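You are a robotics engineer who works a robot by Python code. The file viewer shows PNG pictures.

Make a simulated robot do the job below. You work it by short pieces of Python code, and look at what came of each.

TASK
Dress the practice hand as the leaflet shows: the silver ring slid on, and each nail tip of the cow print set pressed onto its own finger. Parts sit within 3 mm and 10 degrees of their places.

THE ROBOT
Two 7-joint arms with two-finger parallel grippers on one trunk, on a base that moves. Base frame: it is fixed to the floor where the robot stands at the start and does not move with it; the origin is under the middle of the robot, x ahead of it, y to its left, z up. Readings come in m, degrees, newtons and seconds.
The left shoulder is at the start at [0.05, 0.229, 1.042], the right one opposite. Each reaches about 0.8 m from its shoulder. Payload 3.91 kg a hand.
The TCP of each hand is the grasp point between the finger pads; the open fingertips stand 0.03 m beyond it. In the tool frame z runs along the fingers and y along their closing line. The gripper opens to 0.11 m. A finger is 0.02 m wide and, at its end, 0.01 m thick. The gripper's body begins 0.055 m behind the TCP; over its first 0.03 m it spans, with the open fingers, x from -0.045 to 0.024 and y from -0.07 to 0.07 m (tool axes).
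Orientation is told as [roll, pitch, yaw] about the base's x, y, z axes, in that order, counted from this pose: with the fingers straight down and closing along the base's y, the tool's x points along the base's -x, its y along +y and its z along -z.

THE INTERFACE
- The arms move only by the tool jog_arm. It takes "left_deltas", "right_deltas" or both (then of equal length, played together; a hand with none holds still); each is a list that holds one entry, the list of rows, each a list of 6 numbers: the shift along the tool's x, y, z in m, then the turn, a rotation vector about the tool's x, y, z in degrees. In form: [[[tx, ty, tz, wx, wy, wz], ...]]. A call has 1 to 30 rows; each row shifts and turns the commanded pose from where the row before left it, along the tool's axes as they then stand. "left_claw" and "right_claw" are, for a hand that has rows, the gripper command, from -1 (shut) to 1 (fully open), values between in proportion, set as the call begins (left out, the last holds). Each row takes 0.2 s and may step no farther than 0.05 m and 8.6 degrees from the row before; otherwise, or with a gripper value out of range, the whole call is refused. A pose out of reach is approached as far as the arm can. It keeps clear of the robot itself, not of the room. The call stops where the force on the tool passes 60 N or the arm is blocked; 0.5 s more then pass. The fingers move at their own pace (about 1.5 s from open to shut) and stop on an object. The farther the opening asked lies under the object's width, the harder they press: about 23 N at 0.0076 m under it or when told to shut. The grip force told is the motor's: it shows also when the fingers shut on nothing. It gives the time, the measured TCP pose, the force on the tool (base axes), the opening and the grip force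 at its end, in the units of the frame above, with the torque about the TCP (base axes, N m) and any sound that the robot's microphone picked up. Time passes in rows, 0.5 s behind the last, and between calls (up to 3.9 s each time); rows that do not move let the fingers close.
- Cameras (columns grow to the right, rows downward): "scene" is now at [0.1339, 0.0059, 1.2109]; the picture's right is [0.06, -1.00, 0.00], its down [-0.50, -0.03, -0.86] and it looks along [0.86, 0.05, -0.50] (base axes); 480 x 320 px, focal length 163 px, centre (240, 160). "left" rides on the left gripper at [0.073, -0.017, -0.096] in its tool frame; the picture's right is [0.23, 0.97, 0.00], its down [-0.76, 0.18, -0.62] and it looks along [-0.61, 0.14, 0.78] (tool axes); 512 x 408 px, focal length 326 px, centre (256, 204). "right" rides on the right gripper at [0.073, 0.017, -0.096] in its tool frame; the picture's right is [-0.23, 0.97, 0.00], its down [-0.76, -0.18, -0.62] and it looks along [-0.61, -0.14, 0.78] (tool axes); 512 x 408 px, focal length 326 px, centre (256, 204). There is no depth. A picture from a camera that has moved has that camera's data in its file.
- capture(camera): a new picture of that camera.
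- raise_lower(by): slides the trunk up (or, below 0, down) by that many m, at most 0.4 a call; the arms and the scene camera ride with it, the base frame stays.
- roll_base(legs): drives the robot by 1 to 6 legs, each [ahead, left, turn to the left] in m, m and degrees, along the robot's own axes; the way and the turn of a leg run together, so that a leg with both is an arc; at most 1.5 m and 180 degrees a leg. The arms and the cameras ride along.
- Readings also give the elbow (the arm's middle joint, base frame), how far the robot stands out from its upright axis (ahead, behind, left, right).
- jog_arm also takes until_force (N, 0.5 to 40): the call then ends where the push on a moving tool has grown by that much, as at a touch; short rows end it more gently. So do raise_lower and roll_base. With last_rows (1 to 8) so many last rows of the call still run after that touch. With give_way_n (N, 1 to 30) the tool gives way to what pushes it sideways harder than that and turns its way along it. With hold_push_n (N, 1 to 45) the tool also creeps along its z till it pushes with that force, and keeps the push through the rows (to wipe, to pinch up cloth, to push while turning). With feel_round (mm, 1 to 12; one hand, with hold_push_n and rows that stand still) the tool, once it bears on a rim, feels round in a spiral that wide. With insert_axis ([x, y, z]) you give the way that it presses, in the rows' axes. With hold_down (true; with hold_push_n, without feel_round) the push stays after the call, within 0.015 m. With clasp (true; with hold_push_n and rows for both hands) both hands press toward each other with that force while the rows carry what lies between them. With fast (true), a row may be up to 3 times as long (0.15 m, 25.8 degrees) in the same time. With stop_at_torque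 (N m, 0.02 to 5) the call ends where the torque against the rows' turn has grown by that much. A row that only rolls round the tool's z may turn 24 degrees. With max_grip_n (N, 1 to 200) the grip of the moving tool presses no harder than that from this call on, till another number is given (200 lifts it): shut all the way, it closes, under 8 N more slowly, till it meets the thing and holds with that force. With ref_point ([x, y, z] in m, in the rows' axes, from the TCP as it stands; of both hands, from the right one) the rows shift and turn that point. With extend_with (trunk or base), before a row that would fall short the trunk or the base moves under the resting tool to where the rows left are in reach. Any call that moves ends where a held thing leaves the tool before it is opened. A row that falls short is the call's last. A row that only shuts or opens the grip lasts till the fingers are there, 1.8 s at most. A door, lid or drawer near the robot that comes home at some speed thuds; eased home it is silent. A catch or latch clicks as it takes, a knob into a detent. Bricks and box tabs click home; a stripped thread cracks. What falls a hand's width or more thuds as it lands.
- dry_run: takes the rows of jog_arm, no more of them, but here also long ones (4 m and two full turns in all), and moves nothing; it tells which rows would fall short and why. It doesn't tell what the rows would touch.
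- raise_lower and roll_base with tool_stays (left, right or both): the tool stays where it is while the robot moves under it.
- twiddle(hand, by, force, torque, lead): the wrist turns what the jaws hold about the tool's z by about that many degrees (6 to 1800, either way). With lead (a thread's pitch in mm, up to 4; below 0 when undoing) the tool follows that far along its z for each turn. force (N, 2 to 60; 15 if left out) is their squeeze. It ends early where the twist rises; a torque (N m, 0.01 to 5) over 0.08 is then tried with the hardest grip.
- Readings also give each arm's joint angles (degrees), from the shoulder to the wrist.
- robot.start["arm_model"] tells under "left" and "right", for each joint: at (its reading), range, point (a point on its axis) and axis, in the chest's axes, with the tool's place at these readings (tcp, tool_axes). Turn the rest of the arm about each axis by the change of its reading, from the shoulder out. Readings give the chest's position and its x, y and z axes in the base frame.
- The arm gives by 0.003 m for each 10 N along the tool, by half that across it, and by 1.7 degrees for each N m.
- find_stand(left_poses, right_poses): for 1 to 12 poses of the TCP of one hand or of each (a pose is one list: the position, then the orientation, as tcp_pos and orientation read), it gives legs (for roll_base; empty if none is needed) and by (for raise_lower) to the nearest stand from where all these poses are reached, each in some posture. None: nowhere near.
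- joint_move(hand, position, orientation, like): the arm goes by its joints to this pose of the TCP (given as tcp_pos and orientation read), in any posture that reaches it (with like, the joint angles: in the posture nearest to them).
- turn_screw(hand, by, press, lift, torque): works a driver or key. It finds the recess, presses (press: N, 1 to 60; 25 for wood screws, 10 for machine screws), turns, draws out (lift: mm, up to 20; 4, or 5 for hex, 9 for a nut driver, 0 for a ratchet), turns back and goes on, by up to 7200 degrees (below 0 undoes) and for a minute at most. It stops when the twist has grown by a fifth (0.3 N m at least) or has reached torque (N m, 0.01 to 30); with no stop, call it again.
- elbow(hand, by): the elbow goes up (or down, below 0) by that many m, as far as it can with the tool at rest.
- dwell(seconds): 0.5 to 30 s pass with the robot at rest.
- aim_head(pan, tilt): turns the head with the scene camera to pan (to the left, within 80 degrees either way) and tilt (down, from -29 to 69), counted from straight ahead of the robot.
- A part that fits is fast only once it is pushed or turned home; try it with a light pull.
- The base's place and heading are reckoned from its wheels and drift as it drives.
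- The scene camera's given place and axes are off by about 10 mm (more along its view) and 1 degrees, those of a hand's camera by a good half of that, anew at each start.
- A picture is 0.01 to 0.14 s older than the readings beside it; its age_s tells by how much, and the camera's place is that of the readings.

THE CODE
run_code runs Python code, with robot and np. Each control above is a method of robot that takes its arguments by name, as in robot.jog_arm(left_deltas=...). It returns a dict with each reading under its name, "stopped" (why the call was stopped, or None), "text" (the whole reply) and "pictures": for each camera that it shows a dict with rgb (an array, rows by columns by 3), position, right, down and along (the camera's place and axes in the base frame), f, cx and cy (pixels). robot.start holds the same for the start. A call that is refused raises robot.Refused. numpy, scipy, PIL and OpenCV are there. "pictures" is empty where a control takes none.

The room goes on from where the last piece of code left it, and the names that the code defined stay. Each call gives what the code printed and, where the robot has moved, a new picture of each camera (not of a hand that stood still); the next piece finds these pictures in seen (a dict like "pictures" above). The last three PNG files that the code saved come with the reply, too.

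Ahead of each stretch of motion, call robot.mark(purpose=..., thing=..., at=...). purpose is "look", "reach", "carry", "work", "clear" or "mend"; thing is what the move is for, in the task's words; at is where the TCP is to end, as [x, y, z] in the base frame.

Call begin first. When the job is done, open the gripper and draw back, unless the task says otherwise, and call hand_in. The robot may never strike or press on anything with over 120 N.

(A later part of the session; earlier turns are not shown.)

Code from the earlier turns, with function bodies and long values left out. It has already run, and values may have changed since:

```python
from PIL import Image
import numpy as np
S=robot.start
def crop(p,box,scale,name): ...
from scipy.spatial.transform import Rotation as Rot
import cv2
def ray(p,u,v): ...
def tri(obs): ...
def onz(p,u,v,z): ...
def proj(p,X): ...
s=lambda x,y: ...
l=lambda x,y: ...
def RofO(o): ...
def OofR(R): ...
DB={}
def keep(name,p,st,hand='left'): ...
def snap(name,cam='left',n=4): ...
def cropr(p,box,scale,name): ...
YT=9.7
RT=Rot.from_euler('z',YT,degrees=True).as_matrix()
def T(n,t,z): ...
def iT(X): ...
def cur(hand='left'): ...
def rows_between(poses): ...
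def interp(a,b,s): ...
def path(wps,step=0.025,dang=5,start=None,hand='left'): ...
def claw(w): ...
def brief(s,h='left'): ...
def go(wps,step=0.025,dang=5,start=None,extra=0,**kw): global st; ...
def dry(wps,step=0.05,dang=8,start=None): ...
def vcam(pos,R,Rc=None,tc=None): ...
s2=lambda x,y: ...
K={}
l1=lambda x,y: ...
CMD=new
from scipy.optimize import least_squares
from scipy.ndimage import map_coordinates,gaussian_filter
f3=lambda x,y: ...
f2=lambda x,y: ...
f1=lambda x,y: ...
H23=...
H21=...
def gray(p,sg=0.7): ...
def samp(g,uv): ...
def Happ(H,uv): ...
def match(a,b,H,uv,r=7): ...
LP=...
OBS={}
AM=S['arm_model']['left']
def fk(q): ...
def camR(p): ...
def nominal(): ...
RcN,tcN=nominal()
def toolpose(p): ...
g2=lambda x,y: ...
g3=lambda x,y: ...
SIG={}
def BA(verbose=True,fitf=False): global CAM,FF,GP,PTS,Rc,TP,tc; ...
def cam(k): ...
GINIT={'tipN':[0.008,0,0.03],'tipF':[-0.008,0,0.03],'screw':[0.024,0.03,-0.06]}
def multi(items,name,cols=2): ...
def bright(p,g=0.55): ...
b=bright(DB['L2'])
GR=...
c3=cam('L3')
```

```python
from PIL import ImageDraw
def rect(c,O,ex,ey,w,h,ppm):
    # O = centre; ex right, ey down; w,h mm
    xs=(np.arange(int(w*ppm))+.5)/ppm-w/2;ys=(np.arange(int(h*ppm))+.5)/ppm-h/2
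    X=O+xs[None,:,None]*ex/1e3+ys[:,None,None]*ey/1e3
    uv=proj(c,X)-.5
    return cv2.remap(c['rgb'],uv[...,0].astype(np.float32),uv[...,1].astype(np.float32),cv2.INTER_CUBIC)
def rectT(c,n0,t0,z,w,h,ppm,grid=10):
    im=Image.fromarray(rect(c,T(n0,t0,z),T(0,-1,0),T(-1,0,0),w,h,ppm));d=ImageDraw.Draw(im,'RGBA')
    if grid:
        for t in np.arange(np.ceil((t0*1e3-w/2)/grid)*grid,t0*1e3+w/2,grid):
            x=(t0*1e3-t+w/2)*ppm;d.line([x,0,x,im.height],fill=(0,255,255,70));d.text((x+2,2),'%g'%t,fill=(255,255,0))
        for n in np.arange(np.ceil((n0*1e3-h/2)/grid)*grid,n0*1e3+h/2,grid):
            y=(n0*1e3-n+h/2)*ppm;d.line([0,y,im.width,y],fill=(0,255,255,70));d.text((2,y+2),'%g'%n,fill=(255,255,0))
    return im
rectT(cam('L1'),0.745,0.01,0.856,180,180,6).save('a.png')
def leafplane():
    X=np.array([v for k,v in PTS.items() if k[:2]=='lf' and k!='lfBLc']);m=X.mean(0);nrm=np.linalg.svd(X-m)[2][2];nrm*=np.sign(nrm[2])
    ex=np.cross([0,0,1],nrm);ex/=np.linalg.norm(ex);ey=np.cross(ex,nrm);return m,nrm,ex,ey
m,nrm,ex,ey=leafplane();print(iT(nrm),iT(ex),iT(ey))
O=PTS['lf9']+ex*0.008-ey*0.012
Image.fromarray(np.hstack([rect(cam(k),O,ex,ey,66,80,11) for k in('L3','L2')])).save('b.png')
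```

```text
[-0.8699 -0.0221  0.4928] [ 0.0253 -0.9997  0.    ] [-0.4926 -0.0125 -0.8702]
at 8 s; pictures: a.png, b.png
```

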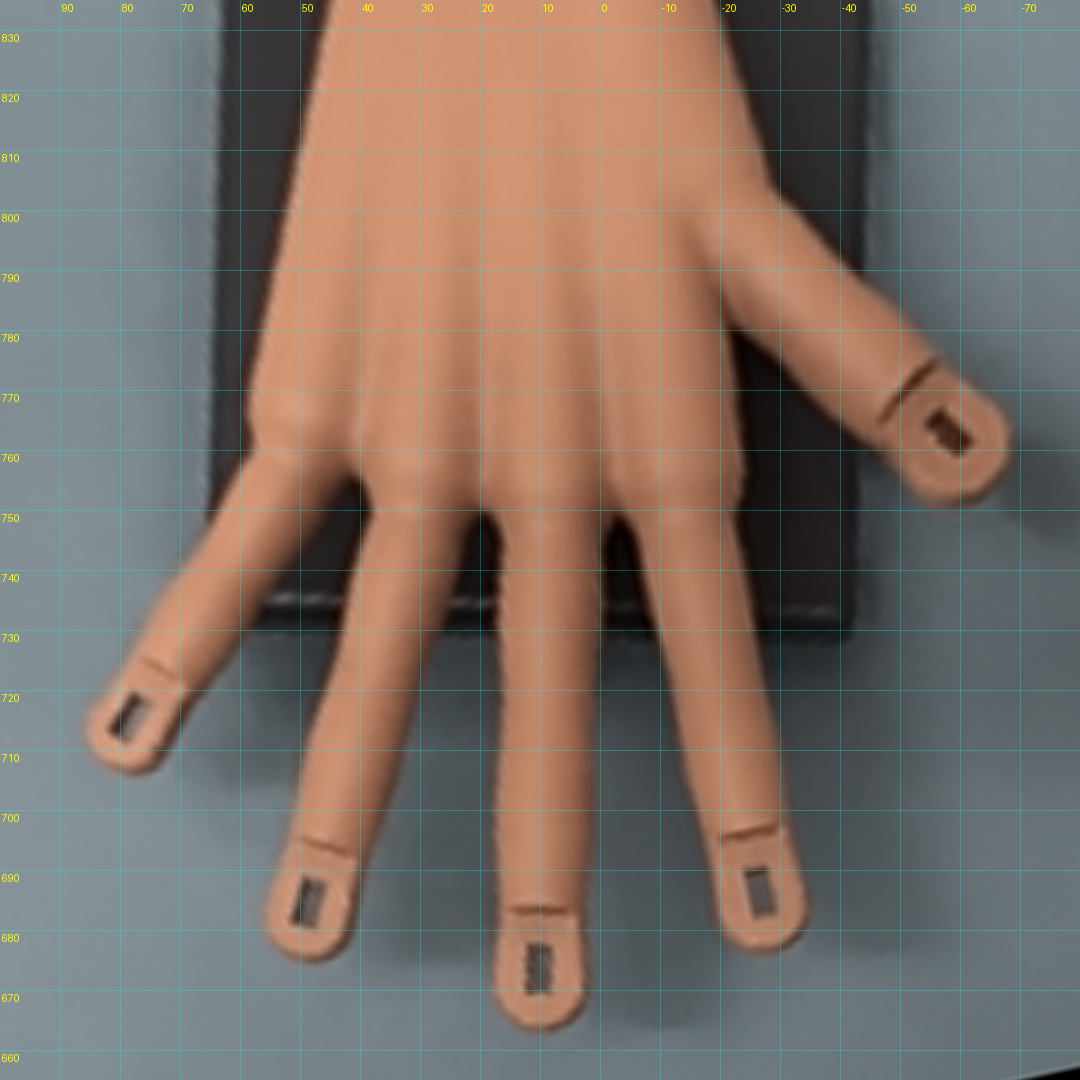

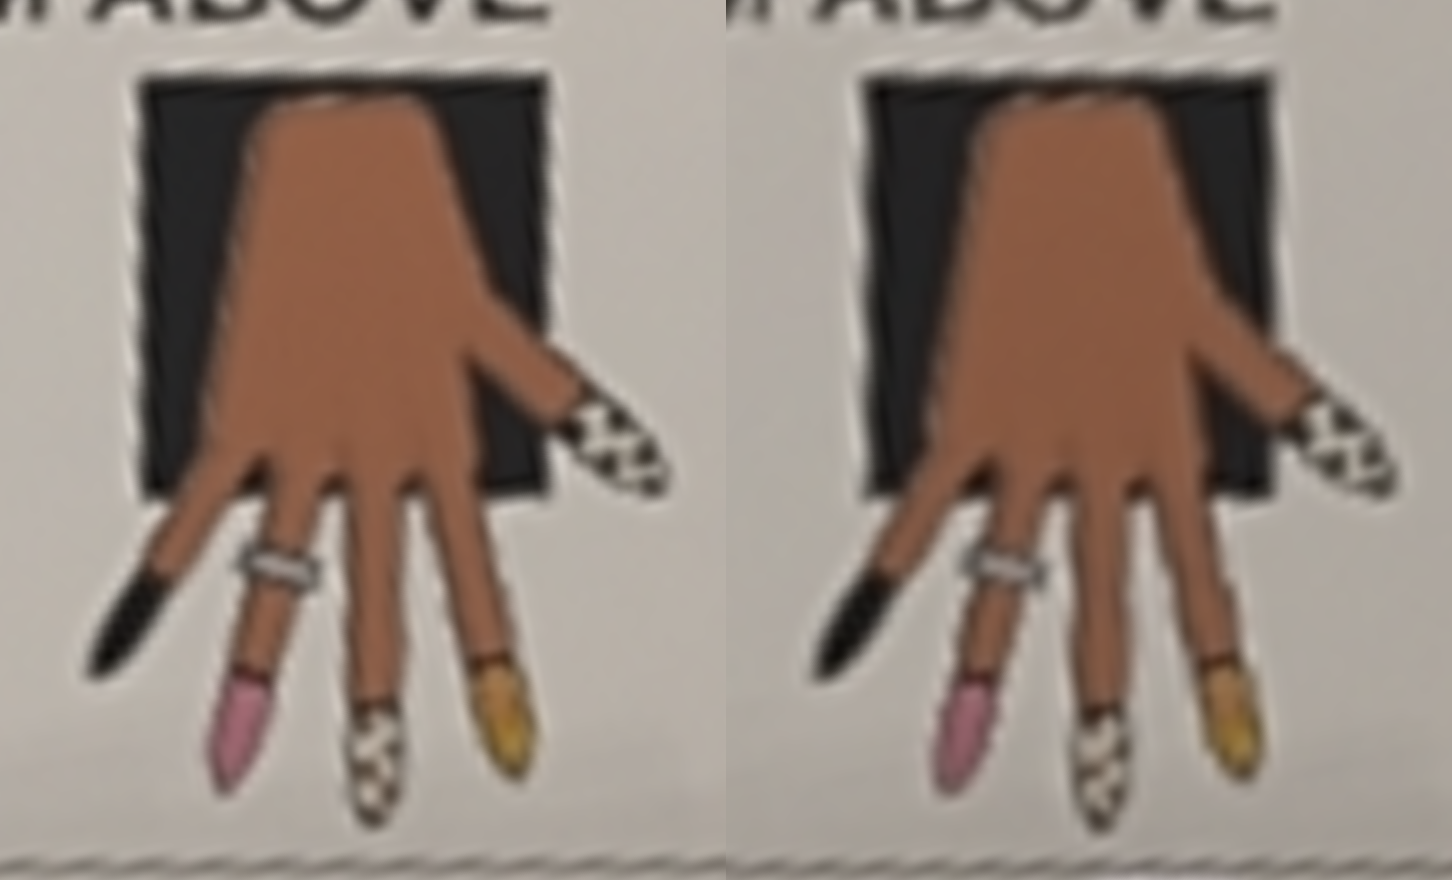

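```python
def tcam(p=None):
    c=vcam(np.zeros(3),np.eye(3),Rc,tc);c['f']=FF
    if p is not None:c['rgb']=p['rgb']
    return c
ct=tcam()
for a in [(381,104),(300,88),(250,69),(210,65),(170,70),(130,88)]: print(onz(ct,70+a[0]/9,95+a[1]/9,0.0269)*1e3)
for a in [(938,128),(1000,137),(1050,140),(1090,153),(1120,180)]: print(onz(ct,345+(a[0]-630)/9,150+a[1]/9,0.0269)*1e3)
Rg=RofO([0,-30,YT])
gr=np.array([-0.005,0,0.023])
ringC=T(0.843,-0.2063,0.851)
new=(ringC-Rg@(gr+np.array([0,0,0.035])),Rg)
print(iT(new[0]))
dry([new,(ringC-Rg@gr,Rg)],start=CMD)
robot.mark(purpose="reach",thing="silver ring",at=list(new[0]))
go([new],start=CMD,step=0.012,dang=3,left_claw=claw(0.04));CMD=new
p=snap('L4');p['cmd']=CMD
crop(p,(130,40,330,200),7,'a.png')
```

```text
[  9.7151 -55.6186  26.9   ]
[  9.6527 -58.9368  26.9   ]
[ 10.026  -60.9486  26.9   ]
[  9.8193 -62.5806  26.9   ]
[  9.2068 -64.2407  26.9   ]
[  8.0011 -65.954   26.9   ]
[ 9.5266 55.6119 26.9   ]
[ 9.747  58.7434 26.9   ]
[10.144  61.1643 26.9   ]
[ 9.9176 63.3948 26.9   ]
[ 8.852  65.5625 26.9   ]
[ 0.8097 -0.2063  0.8987]
every row is in reach
t 10.2 stopped None pos [0.8328, -0.0671, 0.9019] ori [0.1, -30.0, 9.7] F [0.0, -0.7, -0.2] M [-0.01, 0.02, 0.0] open 0.04 gf 0.1 q [104.5, 14.1, -106.9, 79.6, -102.3, 67.7, -109.3] chest [0.2473, -0.1964, 1.0421]
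   left joints allow a turn about the tool's z of : [60.0, -290.0]
   err mm [-0.0538 -0.1701  3.1705] deg [0.0854 0.0146 0.05  ]
at 10 s; pictures: scene, left, a.png
```

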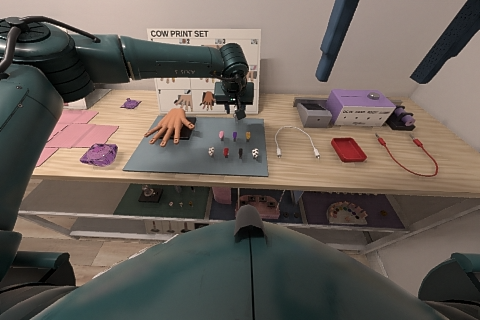

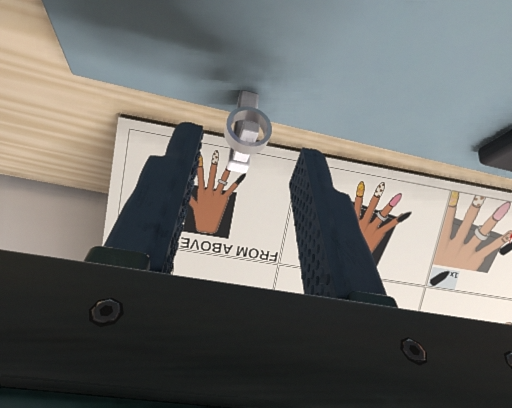

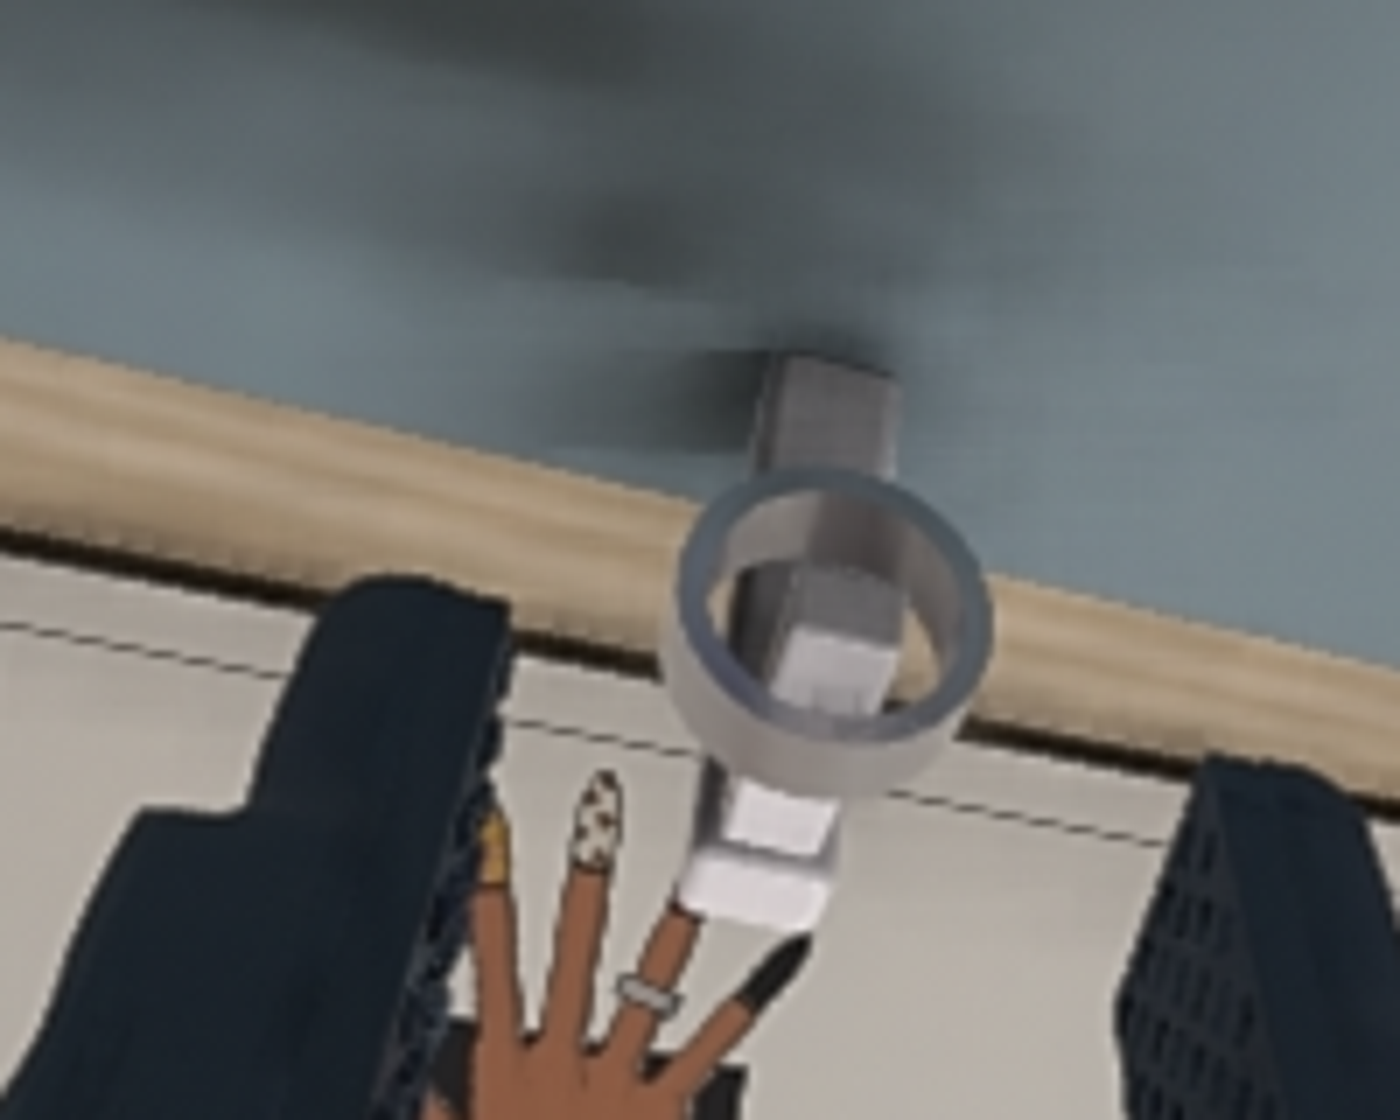

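```python
def planeH(a,b,X,nrm):
    ca,cb=cam(a),cam(b);e1=np.cross(nrm,[0.3,1,0.1]);e1/=np.linalg.norm(e1);e2=np.cross(nrm,e1)
    Q=np.array([X+0.01*(i*e1+j*e2) for i in(-1,1) for j in(-1,1)])
    return cv2.getPerspectiveTransform(proj(ca,Q).astype(np.float32),proj(cb,Q).astype(np.float32))
def addleaf(k):
    m,nrm,ex,ey=leafplane();cnt=[]
    for n in list(OBS):
        if n[:2]=='lf' and n!='lfBLc':
            uv=proj(cam(k),PTS[n])
            if 6<uv[0]<506 and 6<uv[1]<300:
                w,c=match('L2',k,planeH('L2',k,PTS[n],nrm),OBS[n]['L2'],r=6)
                if c>0.93 and np.linalg.norm(w-uv)<5:OBS[n][k]=w;cnt.append((n,(w-uv).round(1).tolist()))
    print(cnt)
addleaf('L4')
g4=lambda x,y:np.array([130+x/7,40+y/7])
GR+=[('tipN',-1,0.04,g4(510,605)),('tipN',1,0.04,g4(1207,755)),('tipF',1,0.04,g4(1115,1010))]
BA()
def edgefind(p,uv,nv,rng=1.6):
    im=p['rgb'].astype(float);ss=np.arange(-rng-.5,rng+.51,0.1)
    g=uv[:,None,:]+ss[None,:,None]*nv[:,None,:]
    v=np.stack([map_coordinates(gaussian_filter(im[...,i],0.5),[g[...,1]-.5,g[...,0]-.5],order=3,mode='nearest') for i in range(3)],-1)
    d=np.linalg.norm(v[:,10:]-v[:,:-10],axis=-1);j=d.argmax(1)
    ok=(j>0)&(j<d.shape[1]-1)
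    return uv+ss[5:-5][j][:,None]*nv,d.max(1)*ok
def edgefit(model,x0,views,prior=None,it=5,rng=1.6,thr=12,cams=None):
    # model(x,c)-> (points Nx3, tangents Nx3, mask)
    x=np.array(x0,float);cs=cams or [cam(v) for v in views]
    for k in range(it):
        D=[]
        for c in cs:
            X,Tn,mk=model(x,c);uv=proj(c,X);tv=proj(c,X+Tn*1e-4)-uv;tv/=np.linalg.norm(tv,axis=1)[:,None];nv=tv[:,::-1]*[1,-1]
            e,w=edgefind(c,uv,nv,rng*(1.5 if k==0 else 1));mk=mk&(w>thr)&(uv[:,0]>2)&(uv[:,1]>2)&(uv[:,0]<c['rgb'].shape[1]-2);D.append((e,nv,mk))
        def res(y):
            r=[(((proj(c,model(y,c)[0])-e)*nv).sum(1)/0.5)[mk] for c,(e,nv,mk) in zip(cs,D)]
            if prior is not None:r.append((y-np.array(x0))/np.array(prior))
            return np.concatenate(r)
        o=least_squares(res,x,loss='cauchy');x=o.x
    print('fit',x.round(2),'sd',np.sqrt(np.diag(np.linalg.pinv(o.jac.T@o.jac))).round(2),'medpx',np.median(np.abs(o.fun)).round(2)*.5,[int(d[2].sum()) for d in D])
    return x
def overlay(c,pts,box,sc_,col=(0,255,0)):
    im=Image.fromarray(c['rgb']).crop(box);im=im.resize((int(im.width*sc_),int(im.height*sc_)),Image.BICUBIC);d=ImageDraw.Draw(im)
    for u,v in (proj(c,pts)-box[:2])*sc_:d.ellipse([u-1.5,v-1.5,u+1.5,v+1.5],fill=col)
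    return im
def showfit(model,x,views,name,size=600,mg=1.5,cams=None):
    ims=[]
    for c in cams or [cam(v) for v in views]:
        X,_,mk=model(x,c);uv=proj(c,X);m=(uv.max(0)+uv.min(0))/2;h=int(np.ptp(uv,axis=0).max()*mg/2)+1;m=m.astype(int)
        ims.append(np.array(overlay(c,X[mk],(m[0]-h,m[1]-h,m[0]+h,m[1]+h),size/(2*h)).resize((size,size))))
    Image.fromarray(np.hstack(ims)).save(name)
def ringmodel(x,c,F=RT):
    C=F@x[:3]/1e3;A=F@Rot.from_euler('yz',[x[4],x[3]],degrees=True).as_matrix();ro,ri,w=x[5:8]/1e3
    th=np.linspace(0,2*np.pi,48,endpoint=False);rad=np.cos(th)[:,None]*A[:,1]+np.sin(th)[:,None]*A[:,2];tg=-np.sin(th)[:,None]*A[:,1]+np.cos(th)[:,None]*A[:,2]
    v=c['position']-C;v-=A[:,0]*(v@A[:,0]);v/=np.linalg.norm(v)
    X=np.vstack([C-A[:,0]*w/2+rad*ro,C-A[:,0]*w/2+rad*ri,C+A[:,0]*w/2+rad*ro])
    return X,np.vstack([tg]*3),np.r_[np.ones(96,bool),rad@v>0.1]
Xf,e=tri([(cam('L3'),*g3(490,388)),(cam('L4'),*g4(836,606))]);print(iT(Xf),e)
xr=edgefit(ringmodel,np.r_[iT(Xf)*1e3+[3.5,0,0],0,0,12,10,7],['L3','L4'],rng=1.0)
showfit(ringmodel,xr,['L3','L4'],'a.png')
for a,b in [((390,338),(794,624)),((565,368),(900,648)),((347,822),(724,838)),((508,850),(818,857))]:
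    X,e=tri([(cam('L3'),*g3(*a)),(cam('L4'),*g4(*b))]);print('peg',iT(X),e)
m,nrm,ex,ey=leafplane();O=PTS['lf9']+ex*0.008-ey*0.012
Image.fromarray(rect(cam('L4'),O,ex,ey,66,80,11)).save('b.png')
print('tool',iT(TP['L4'][0]),'cmd',iT(CMD[0]),'fk',iT(fk(DB['L4']['q'])[0]))
```

```text
[('lf4', [-0.3, 0.9]), ('lf5', [-0.9, 0.2]), ('lf8', [-1.0, 0.7]), ('lf9', [-1.0, 0.3]), ('lf15', [-0.4, 0.4]), ('lf16', [-0.4, 0.4]), ('lf17', [-0.4, 0.5]), ('lf18', [-0.4, 0.4]), ('lf19', [-0.3, 0.6]), ('lf21', [-1.0, 0.0]), ('lf22', [-0.6, 0.3]), ('lf23', [-0.7, 0.3])]
mount [ 0.1   0.28 -0.06 -2.91  4.14  1.75 -0.  ] sd [0.11 0.19 0.1  0.67 0.32 1.33 0.01] rms px 0.105 cost 21.5
L1 [-0.09  0.09  0.03 -0.02 -0.02 -0.  ]
L2 [ 0.04 -0.71 -0.17 -0.04  0.01  0.06]
L3 [-0.02  0.21  0.38  0.04  0.01 -0.1 ]
L4 [ 0.07  0.29 -0.23 -0.    0.01  0.01]
thumb [ 0.761  -0.0585  0.8588] [0.99 0.65 1.53] 0.0
thumbsA [ 0.7732 -0.0565  0.858 ] [1.01 0.67 1.53] 0.27
thumbsB [ 0.7618 -0.0468  0.8591] [0.99 0.68 1.52] 0.12
postBL [ 0.8672 -0.2011  0.8621] [2.24 0.52 2.23] 0.17
postBR [ 0.8694 -0.2131  0.8608] [2.41 0.55 2.38] 0.51
postFL [ 0.8588 -0.2011  0.8618] [2.13 0.51 2.19] 0.03
postFR [ 0.8598 -0.2127  0.8609] [2.26 0.54 2.3 ] 0.33
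matBL [0.8952 0.1222 0.8067] [2.2  2.01 2.74] 0.4
{'tipF': array([-0.0093,  0.0009,  0.0277]), 'tipN': array([0.0097, 0.001 , 0.0278])} [ 0.   0.3 -0.   0.1  0.1 -0.  -0.1  0.2  0.1 -0.1 -0.1 -0.2 -0.1 -0.3]
[ 0.8377 -0.2068  0.8512] [0.1, 0.1]
fit [ 841.93 -206.83  850.79   -1.55   -0.     11.56    9.33    8.08] sd [0.16 0.04 0.14 0.47 0.46 0.05 0.06 0.15] medpx 0.1 [104, 95]
peg [ 0.8298 -0.2103  0.8591] [0.2, 0.2]
peg [ 0.8297 -0.2027  0.859 ] [0.2, 0.2]
peg [ 0.8597 -0.2108  0.8591] [0.0, 0.0]
peg [ 0.8596 -0.203   0.859 ] [0.2, 0.2]
tool [ 0.8099 -0.2066  0.9008] cmd [ 0.8097 -0.2063  0.8987] fk [ 0.8095 -0.206   0.9015]
at 10 s; pictures: a.png, b.png
```

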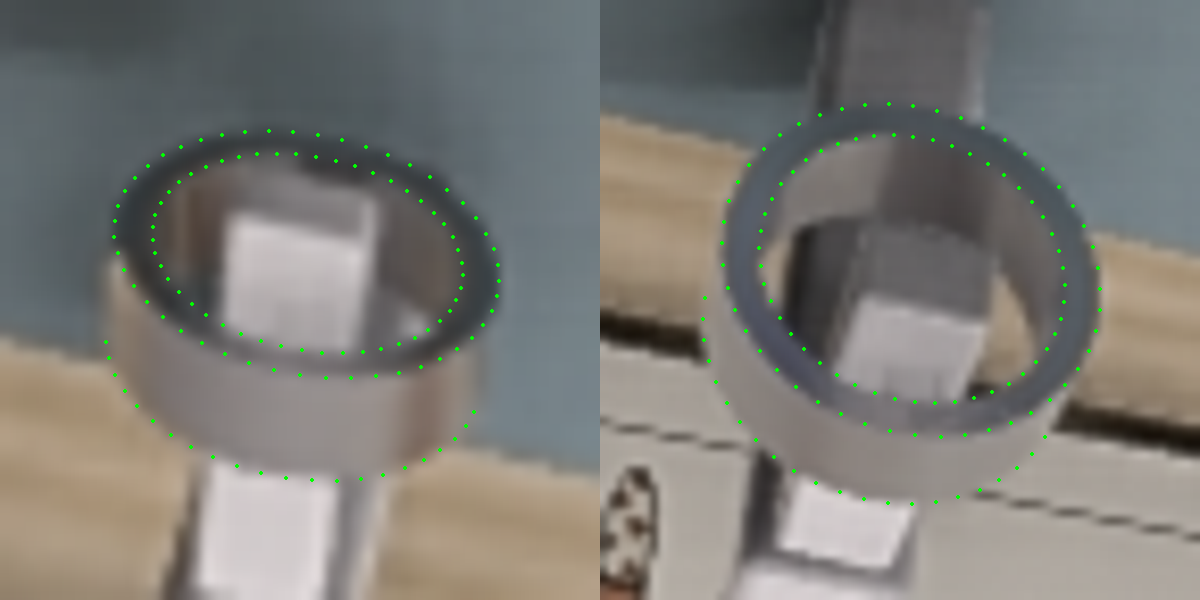

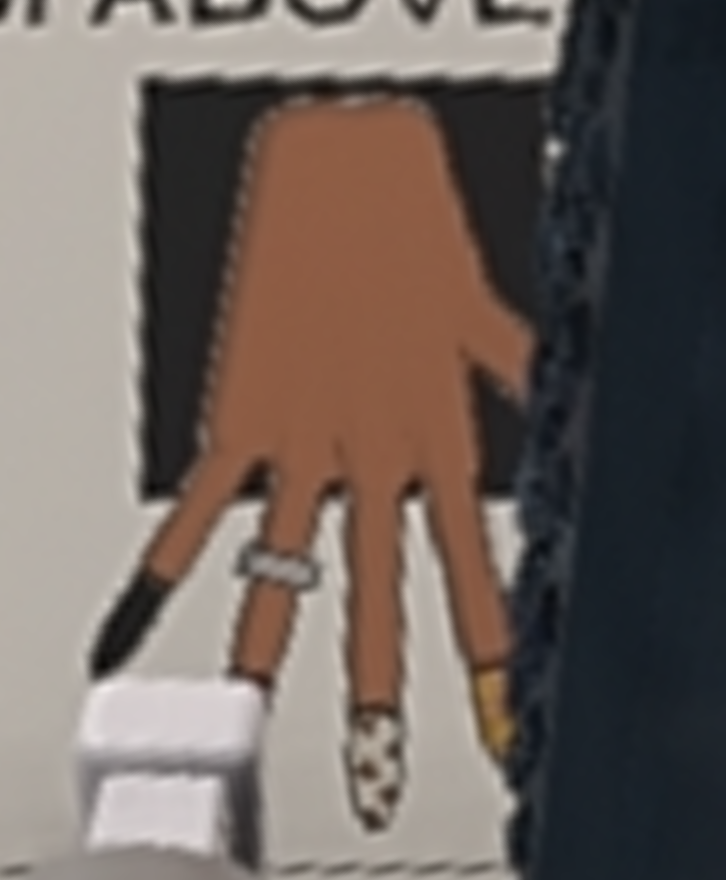

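```python
CMD=(CMD[0]+T(0,0.0002,0.0021),CMD[1])
ringC=T(*xr[:3])/1e3
Rg=RofO([0,-30,YT-0.9]);gr=np.array([-0.008,0,0.023])
new=(ringC-Rg@gr,Rg)
robot.mark(purpose="reach",thing="silver ring",at=list(new[0]))
go([new],start=CMD,step=0.008);CMD=new
p=snap('L5');p['cmd']=CMD
c=cam('L5')
x5=edgefit(ringmodel,xr,['L5'],prior=[3,3,3,3,3,.01,.01,.01],rng=2)
tp=toolpose(p);print('ring in tool',tp[1].T@(T(*x5[:3])/1e3-tp[0]))
showfit(ringmodel,x5,['L5'],'a.png',size=900,mg=2.6)
```

```text
t 11.6 stopped None pos [0.8464, -0.0639, 0.8651] ori [0.0, -30.0, 9.1] F [0.2, 0.3, 1.5] M [-0.01, 0.0, 0.03] open 0.04 gf 0.0 q [100.5, 12.6, -108.3, 75.5, -104.4, 64.2, -110.8] chest [0.2473, -0.1963, 1.0421]
   left joints allow a turn about the tool's z of : [60.0, -310.0]
   err mm [-0.129   0.9353 -1.6114] deg [ 0.  -0.   0.3]
fit [ 841.56 -206.35  850.14   -1.92   -0.18   11.56    9.33    8.08] sd [0.36 0.06 0.18 0.66 0.54 0.01 0.01 0.01] medpx 0.1 [96]
ring in tool [-0.0078 -0.0003  0.0217]
at 12 s; pictures: scene, left, a.png
```

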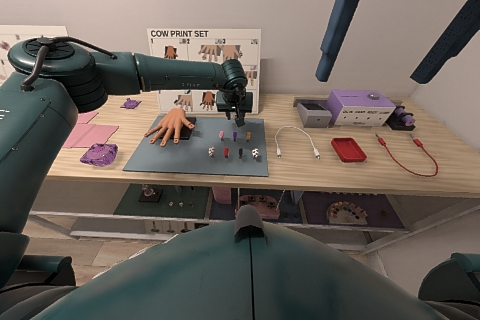

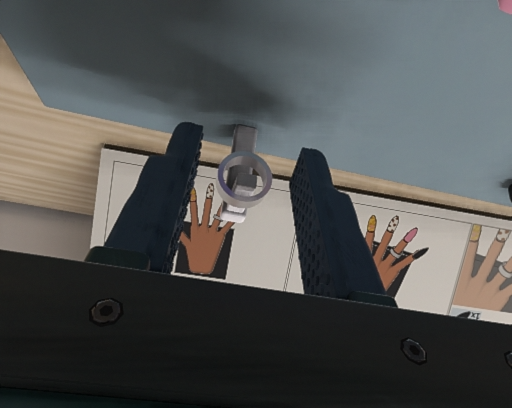

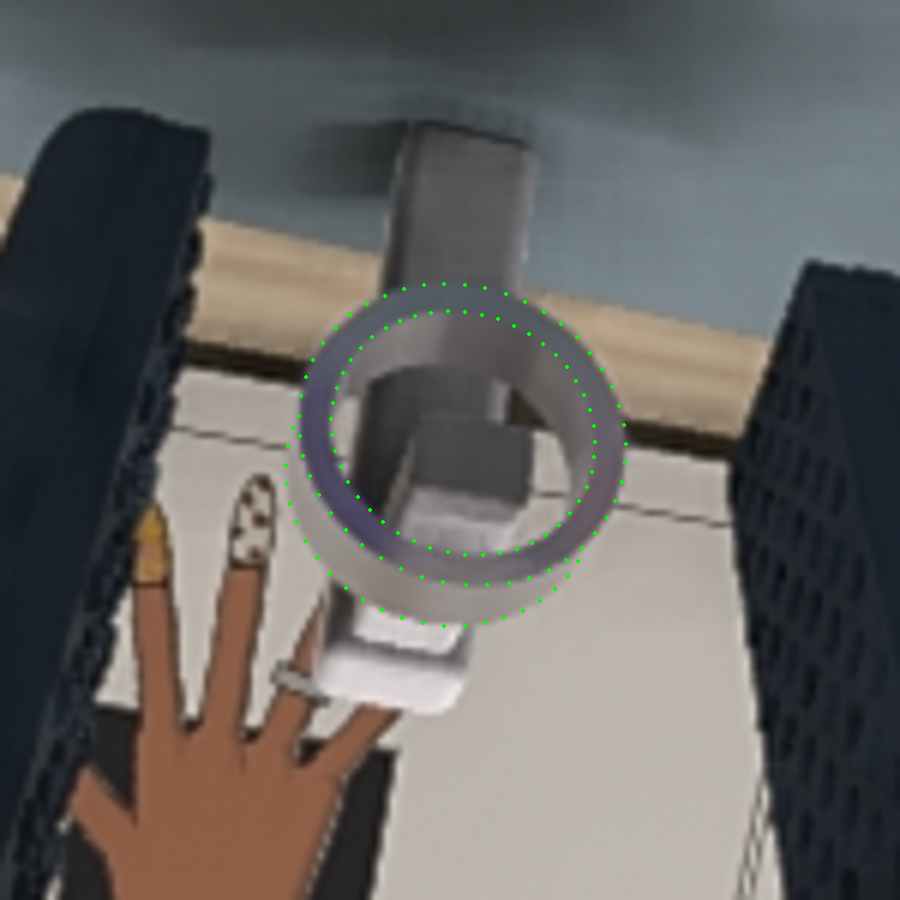

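```python
addleaf('L5')
st=robot.jog_arm(left_deltas=[[[0]*6]],left_claw=-1,max_grip_n=16);brief(st);print(st['text'])
p=snap('L6');p['cmd']=CMD
x6=edgefit(ringmodel,x5,['L6'],prior=[3,3,3,3,3,.01,.01,.01],rng=2)
tp=toolpose(p);print('ring in tool',tp[1].T@(T(*x6[:3])/1e3-tp[0]))
showfit(ringmodel,x6,['L6'],'a.png',size=900,mg=2.6)
```

```text
[('lf15', [0.4, -0.8]), ('lf16', [0.4, -0.8]), ('lf17', [0.6, -0.8]), ('lf18', [0.5, -0.8]), ('lf22', [0.2, -0.7])]
t 12.7 stopped None pos [0.8463, -0.0638, 0.8651] ori [0.0, -29.9, 8.7] F [0.1, -0.6, -1.4] M [-0.01, 0.03, -0.03] open 0.0233 gf 15.2 q [100.4, 12.8, -108.3, 75.6, -104.3, 64.0, -111.3] chest [0.2473, -0.1963, 1.0421]
   left_mean force : [-0.18, 0.06, 0.05]
   right_mean force : [0.22, -0.32, 0.0]
   left joints allow a turn about the tool's z of : [60.0, -310.0]
time: 12.7
left_tcp_pos: [0.8463, -0.0638, 0.8651]
left_orientation: [0.0, -29.9, 8.7]
left_contact_force: [0.1, -0.6, -1.4]
left_mean force: [-0.18, 0.06, 0.05]
left_ft_torque: [-0.01, 0.03, -0.03]
left_opening: 0.0233
left_gripper_force: 15.2
left_joint angles: [100.4, 12.8, -108.3, 75.6, -104.3, 64.0, -111.3]
left_elbow: [0.5506, 0.1377, 1.0903]
right_tcp_pos: [0.5854, -0.2947, 1.1407]
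right_orientation: [0.0, 0.1, 9.2]
right_contact_force: [-0.2, -0.4, -1.0]
right_mean force: [0.22, -0.32, 0.0]
right_ft_torque: [0.0, -0.01, 0.0]
right_opening: 0.1101
right_gripper_force: 0.0
right_joint angles: [125.3, 39.2, -75.1, 105.3, -50.1, 115.2, -100.8]
right_elbow: [0.5641, -0.5599, 1.1916]
left joints allow a turn about the tool's z of: [60.0, -310.0]
trunk travel left (down, up): [-0.262, 0.241]
robot x, y, heading: [0.2485, -0.1976, 9.0]
stands out: [0.637, 0.295, 0.349, 0.476]
chest position: [0.2473, -0.1963, 1.0421]
chest axes: [[0.9872, 0.1595, 0.0], [-0.1595, 0.9872, 0.0], [0.0, 0.0, 1.0]]
head pan, tilt: [2.9, 48.0]
fit [ 841.25 -206.01  850.63   -1.65    0.17   11.56    9.33    8.08] sd [0.37 0.07 0.19 0.73 0.55 0.01 0.01 0.01] medpx 0.105 [102]
ring in tool [-0.0079  0.      0.0218]
at 13 s; pictures: scene, left, a.png
```

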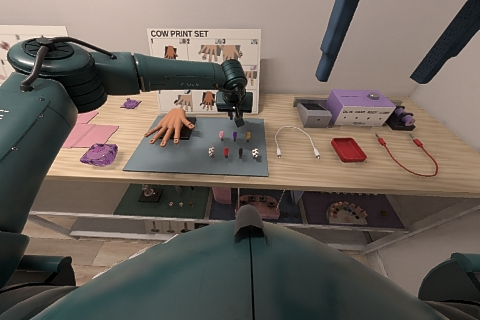

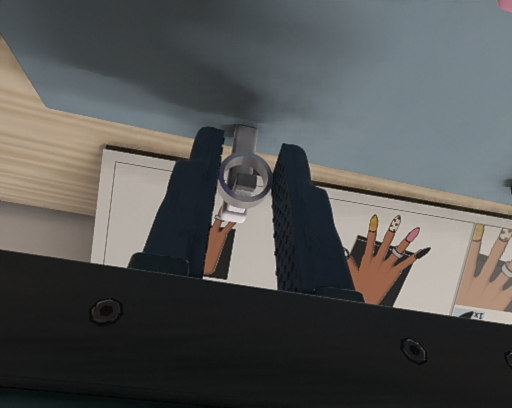

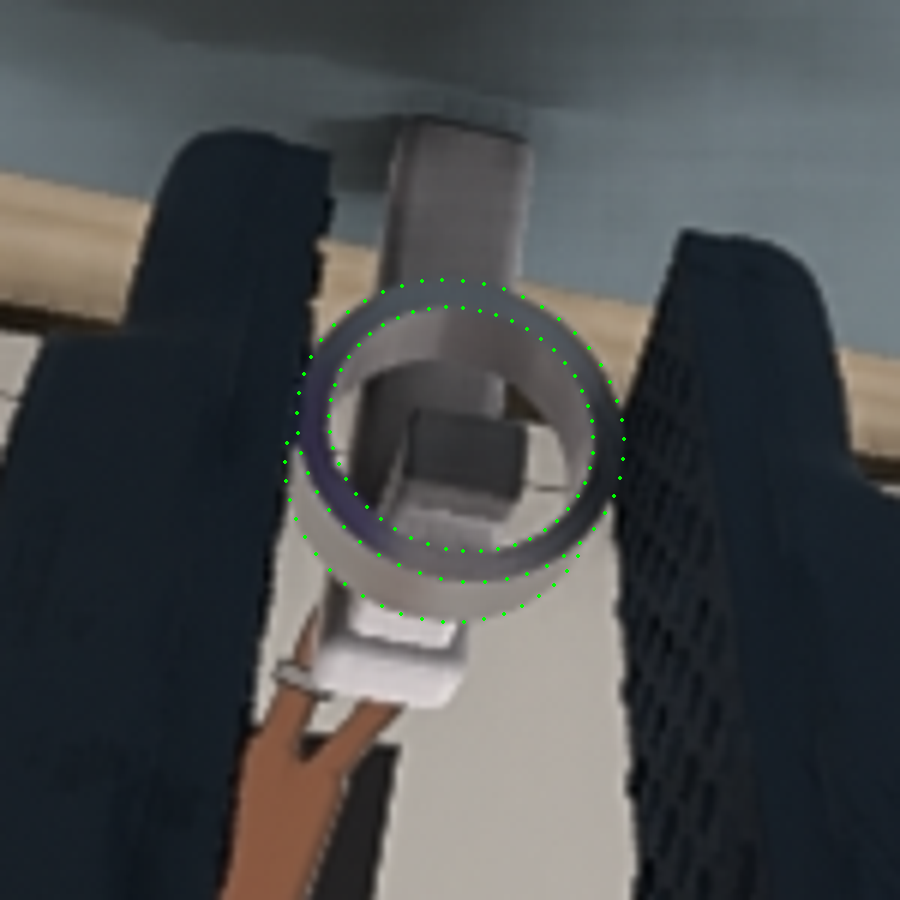

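```python
def ringpose(n,t,z,yaw,pit=-30):
    R=RofO([0,pit,YT+yaw]);return (T(n,t,z)-R@gr,R)
def smooth(ps,k=2):
    P=np.array([p[0] for p in ps])
    for _ in range(k):P[1:-1]=0.25*P[:-2]+0.5*P[1:-1]+0.25*P[2:]
    return [(P[i],ps[i][1],0.05) for i in range(1,len(ps))]
r0=xr[:3]/1e3
w1=ringpose(r0[0]-0.001,r0[1],r0[2]+0.0035,-0.9)+(0.003,)
w2=ringpose(r0[0]-0.026,r0[1]+0.0004,r0[2]+0.004,-0.9)+(0.009,)
w3=ringpose(0.785,-0.195,0.885,-1.5)+(0.016,)
wA=ringpose(0.67,-0.075,0.905,-6)
wB=ringpose(0.645,0.05,0.88,-14.8)
wps=[w1,w2]+smooth(path([w3,wA],start=w2[:2],step=0.025))
c=vcam(*wA,Rc,tc);print({k:proj(c,v).round().tolist() for k,v in K.items()})
dry([w1,w2,w3,wA,wB,ringpose(0.655,0.057,0.853,-14.8),ringpose(0.725,0.038,0.853,-14.8)],start=CMD)
robot.mark(purpose="carry",thing="silver ring",at=list(wA[0]))
go(wps,start=CMD);CMD=wA
p=snap('L7');p['cmd']=CMD
crop(p,(200,0,512,230),4.5,'a.png')
```

```text
{'TL': [364.0, 422.0], 'TR': [76.0, 383.0], 'BR': [79.0, 178.0], 'ring': [129.0, 198.0], 'ringbase': [135.0, 172.0], 'pinky': [484.0, 176.0], 'ringf': [474.0, 143.0], 'mid': [416.0, 118.0], 'idx': [335.0, 123.0], 'thumb': [261.0, 179.0], 'BL': [410.0, 230.0]}
every row is in reach
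t 16.4 stopped None pos [0.6549, 0.0394, 0.92] ori [0.0, -30.0, 3.7] F [-0.1, -0.5, -0.4] M [-0.02, -0.01, -0.02] open 0.0227 gf 15.4 q [115.8, 50.3, -109.4, 128.3, -106.2, 71.5, -104.1] chest [0.2473, -0.1963, 1.0418]
   left joints allow a turn about the tool's z of : [70.0, -280.0]
   err mm [ 0.2318  1.6291 -0.9186] deg [ 0. -0.  0.]
at 16 s; pictures: scene, left, a.png
```

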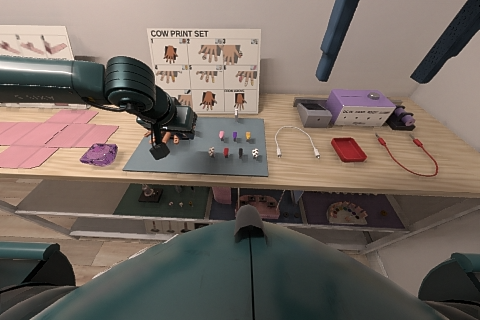

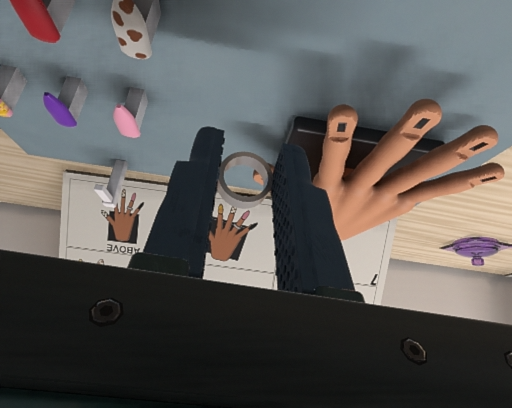

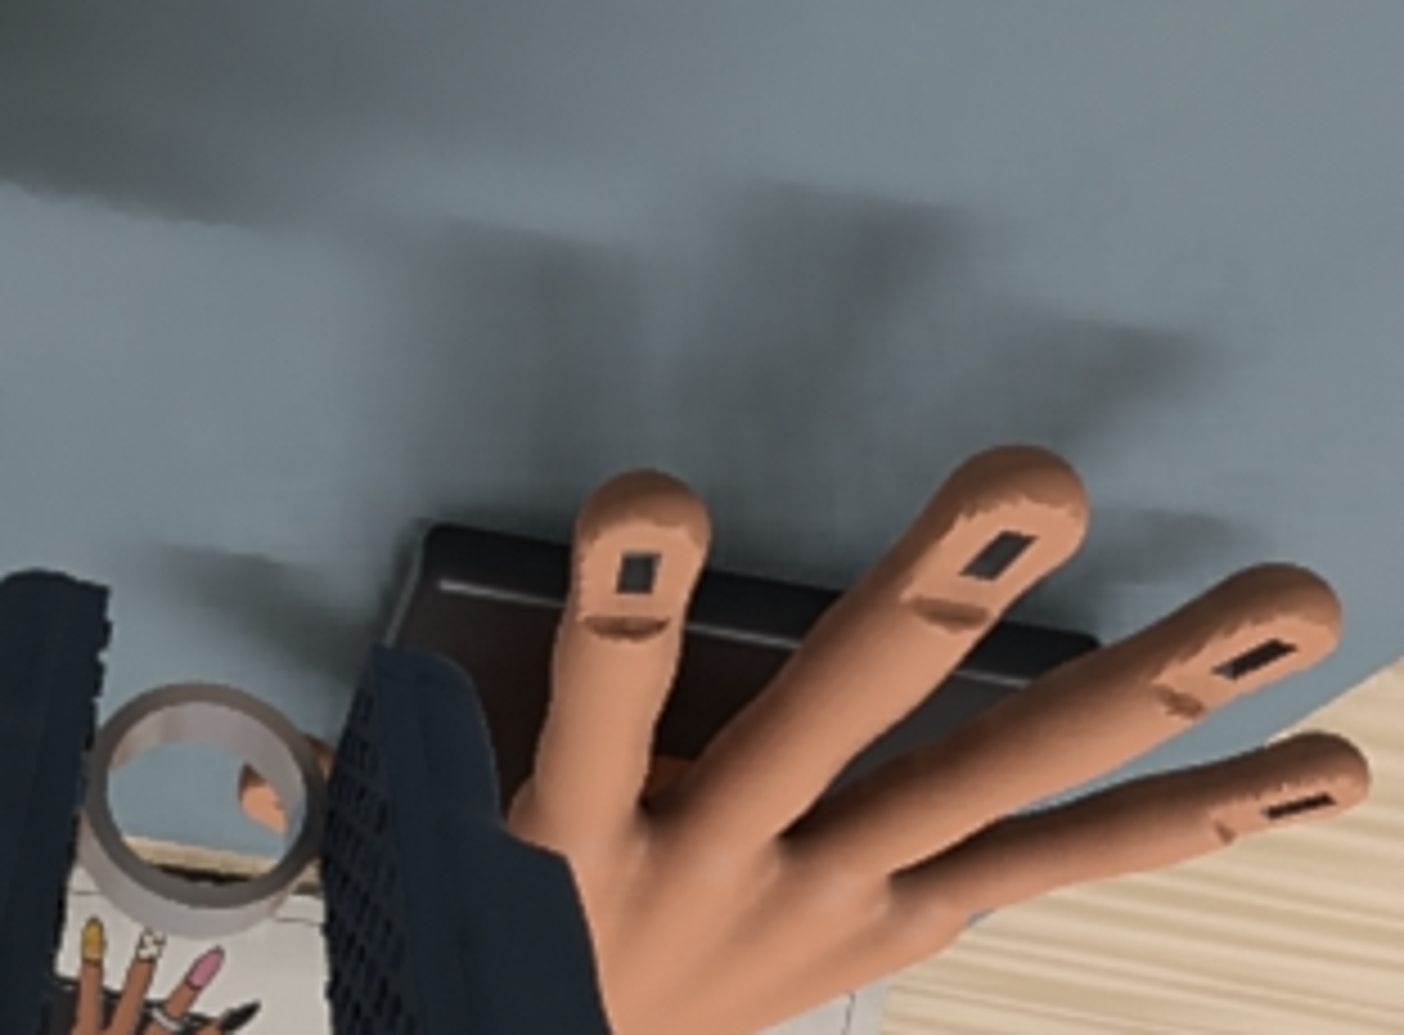

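```python
g7=lambda x,y:np.array([200+x/4.5,y/4.5]);g1=lambda x,y:np.array([170+x/6,10+y/6])
for n,a,b in [('pinky',(968,515),(1300,805)),('ringf',(871,306),(1255,659)),('mid',(678,188),(999,555)),('idx',(449,214),(638,573))]:
    OBS[n]={'L1':g1(*a),'L7':g7(*b)}
addleaf('L7');BA()
wB=ringpose(0.657,0.046,0.897,-14.8)
c=vcam(*wB,Rc,tc);print({k:proj(c,PTS[k]).round().tolist() for k in ['pinky','ringf','mid','idx','thumb']})
robot.mark(purpose="carry",thing="silver ring",at=list(wB[0]))
go([wB],start=CMD,step=0.02);CMD=wB
p=snap('L8');p['cmd']=CMD
crop(p,(20,20,400,230),4,'a.png')
```

```text
[('lf2', [1.8, -2.0]), ('lf5', [1.0, -1.1]), ('lf6', [1.4, -1.6]), ('lf7', [1.4, -1.5]), ('lf8', [1.2, -1.1]), ('lf9', [1.2, -1.2]), ('lf11', [1.2, -1.1]), ('lf12', [0.8, -1.1]), ('lf15', [0.8, -1.0]), ('lf16', [1.0, -1.1]), ('lf17', [1.1, -0.8]), ('lf18', [0.9, -1.0]), ('lf24', [0.7, -1.1])]
mount [ 0.06  0.18 -0.05 -2.74  4.07  2.58 -0.  ] sd [0.1  0.15 0.09 0.62 0.29 1.27 0.01] rms px 0.103 cost 27.0
L1 [-0.25  0.36  0.12  0.   -0.02  0.01]
L2 [-0.1  -0.65 -0.45 -0.02  0.05  0.07]
L3 [ 0.07  0.42  0.21  0.04  0.02 -0.1 ]
L4 [ 0.06  0.44 -0.64  0.01  0.03 -0.01]
L5 [ 0.16 -0.22  0.23 -0.   -0.01 -0.  ]
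L7 [ 0.07 -0.4   0.43 -0.03 -0.07 -0.02]
thumb [ 0.7616 -0.058   0.8577] [0.89 0.61 1.43] 0.0
thumbsA [ 0.7738 -0.0559  0.8568] [0.92 0.63 1.43] 0.27
thumbsB [ 0.7624 -0.0463  0.858 ] [0.89 0.63 1.41] 0.12
postBL [ 0.8681 -0.2009  0.8609] [2.18 0.47 2.15] 0.13
postBR [ 0.8704 -0.2129  0.8596] [2.36 0.51 2.3 ] 0.56
postFL [ 0.8597 -0.2009  0.8607] [2.07 0.46 2.11] 0.08
postFR [ 0.8608 -0.2125  0.8597] [2.21 0.5  2.23] 0.38
matBL [0.8963 0.1231 0.8057] [2.1  1.97 2.62] 0.41
pinky [0.7147 0.0784 0.8571] [0.97 0.78 1.27] 0.25
ringf [0.6836 0.0482 0.8577] [0.93 0.69 1.27] 0.04
mid [0.6728 0.0102 0.8575] [0.93 0.59 1.27] 0.08
idx [ 0.6852 -0.0267  0.858 ] [0.94 0.5  1.25] 0.03
{'tipF': array([-0.0093,  0.0009,  0.0284]), 'tipN': array([0.0097, 0.0009, 0.0285])} [-0.   0.4 -0.   0.1  0.2 -0.1 -0.1  0.1  0.1 -0.1 -0.1 -0.2 -0.1 -0.3]
{'pinky': [312.0, 169.0], 'ringf': [262.0, 138.0], 'mid': [190.0, 122.0], 'idx': [133.0, 132.0], 'thumb': [134.0, 185.0]}
t 18.3 stopped None pos [0.6221, 0.1577, 0.9111] ori [0.0, -30.2, -5.3] F [0.5, -0.2, 0.0] M [-0.03, 0.0, 0.02] open 0.0227 gf 15.9 q [117.6, 78.7, -112.3, 129.4, -101.5, 66.2, -140.9] chest [0.2474, -0.1964, 1.0422]
   left joints allow a turn about the tool's z of : [30.0, -310.0]
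   err mm [ 0.5986  0.022  -1.8186] deg [-0.0181 -0.1992 -0.2   ]
at 18 s; pictures: scene, left, a.png
```

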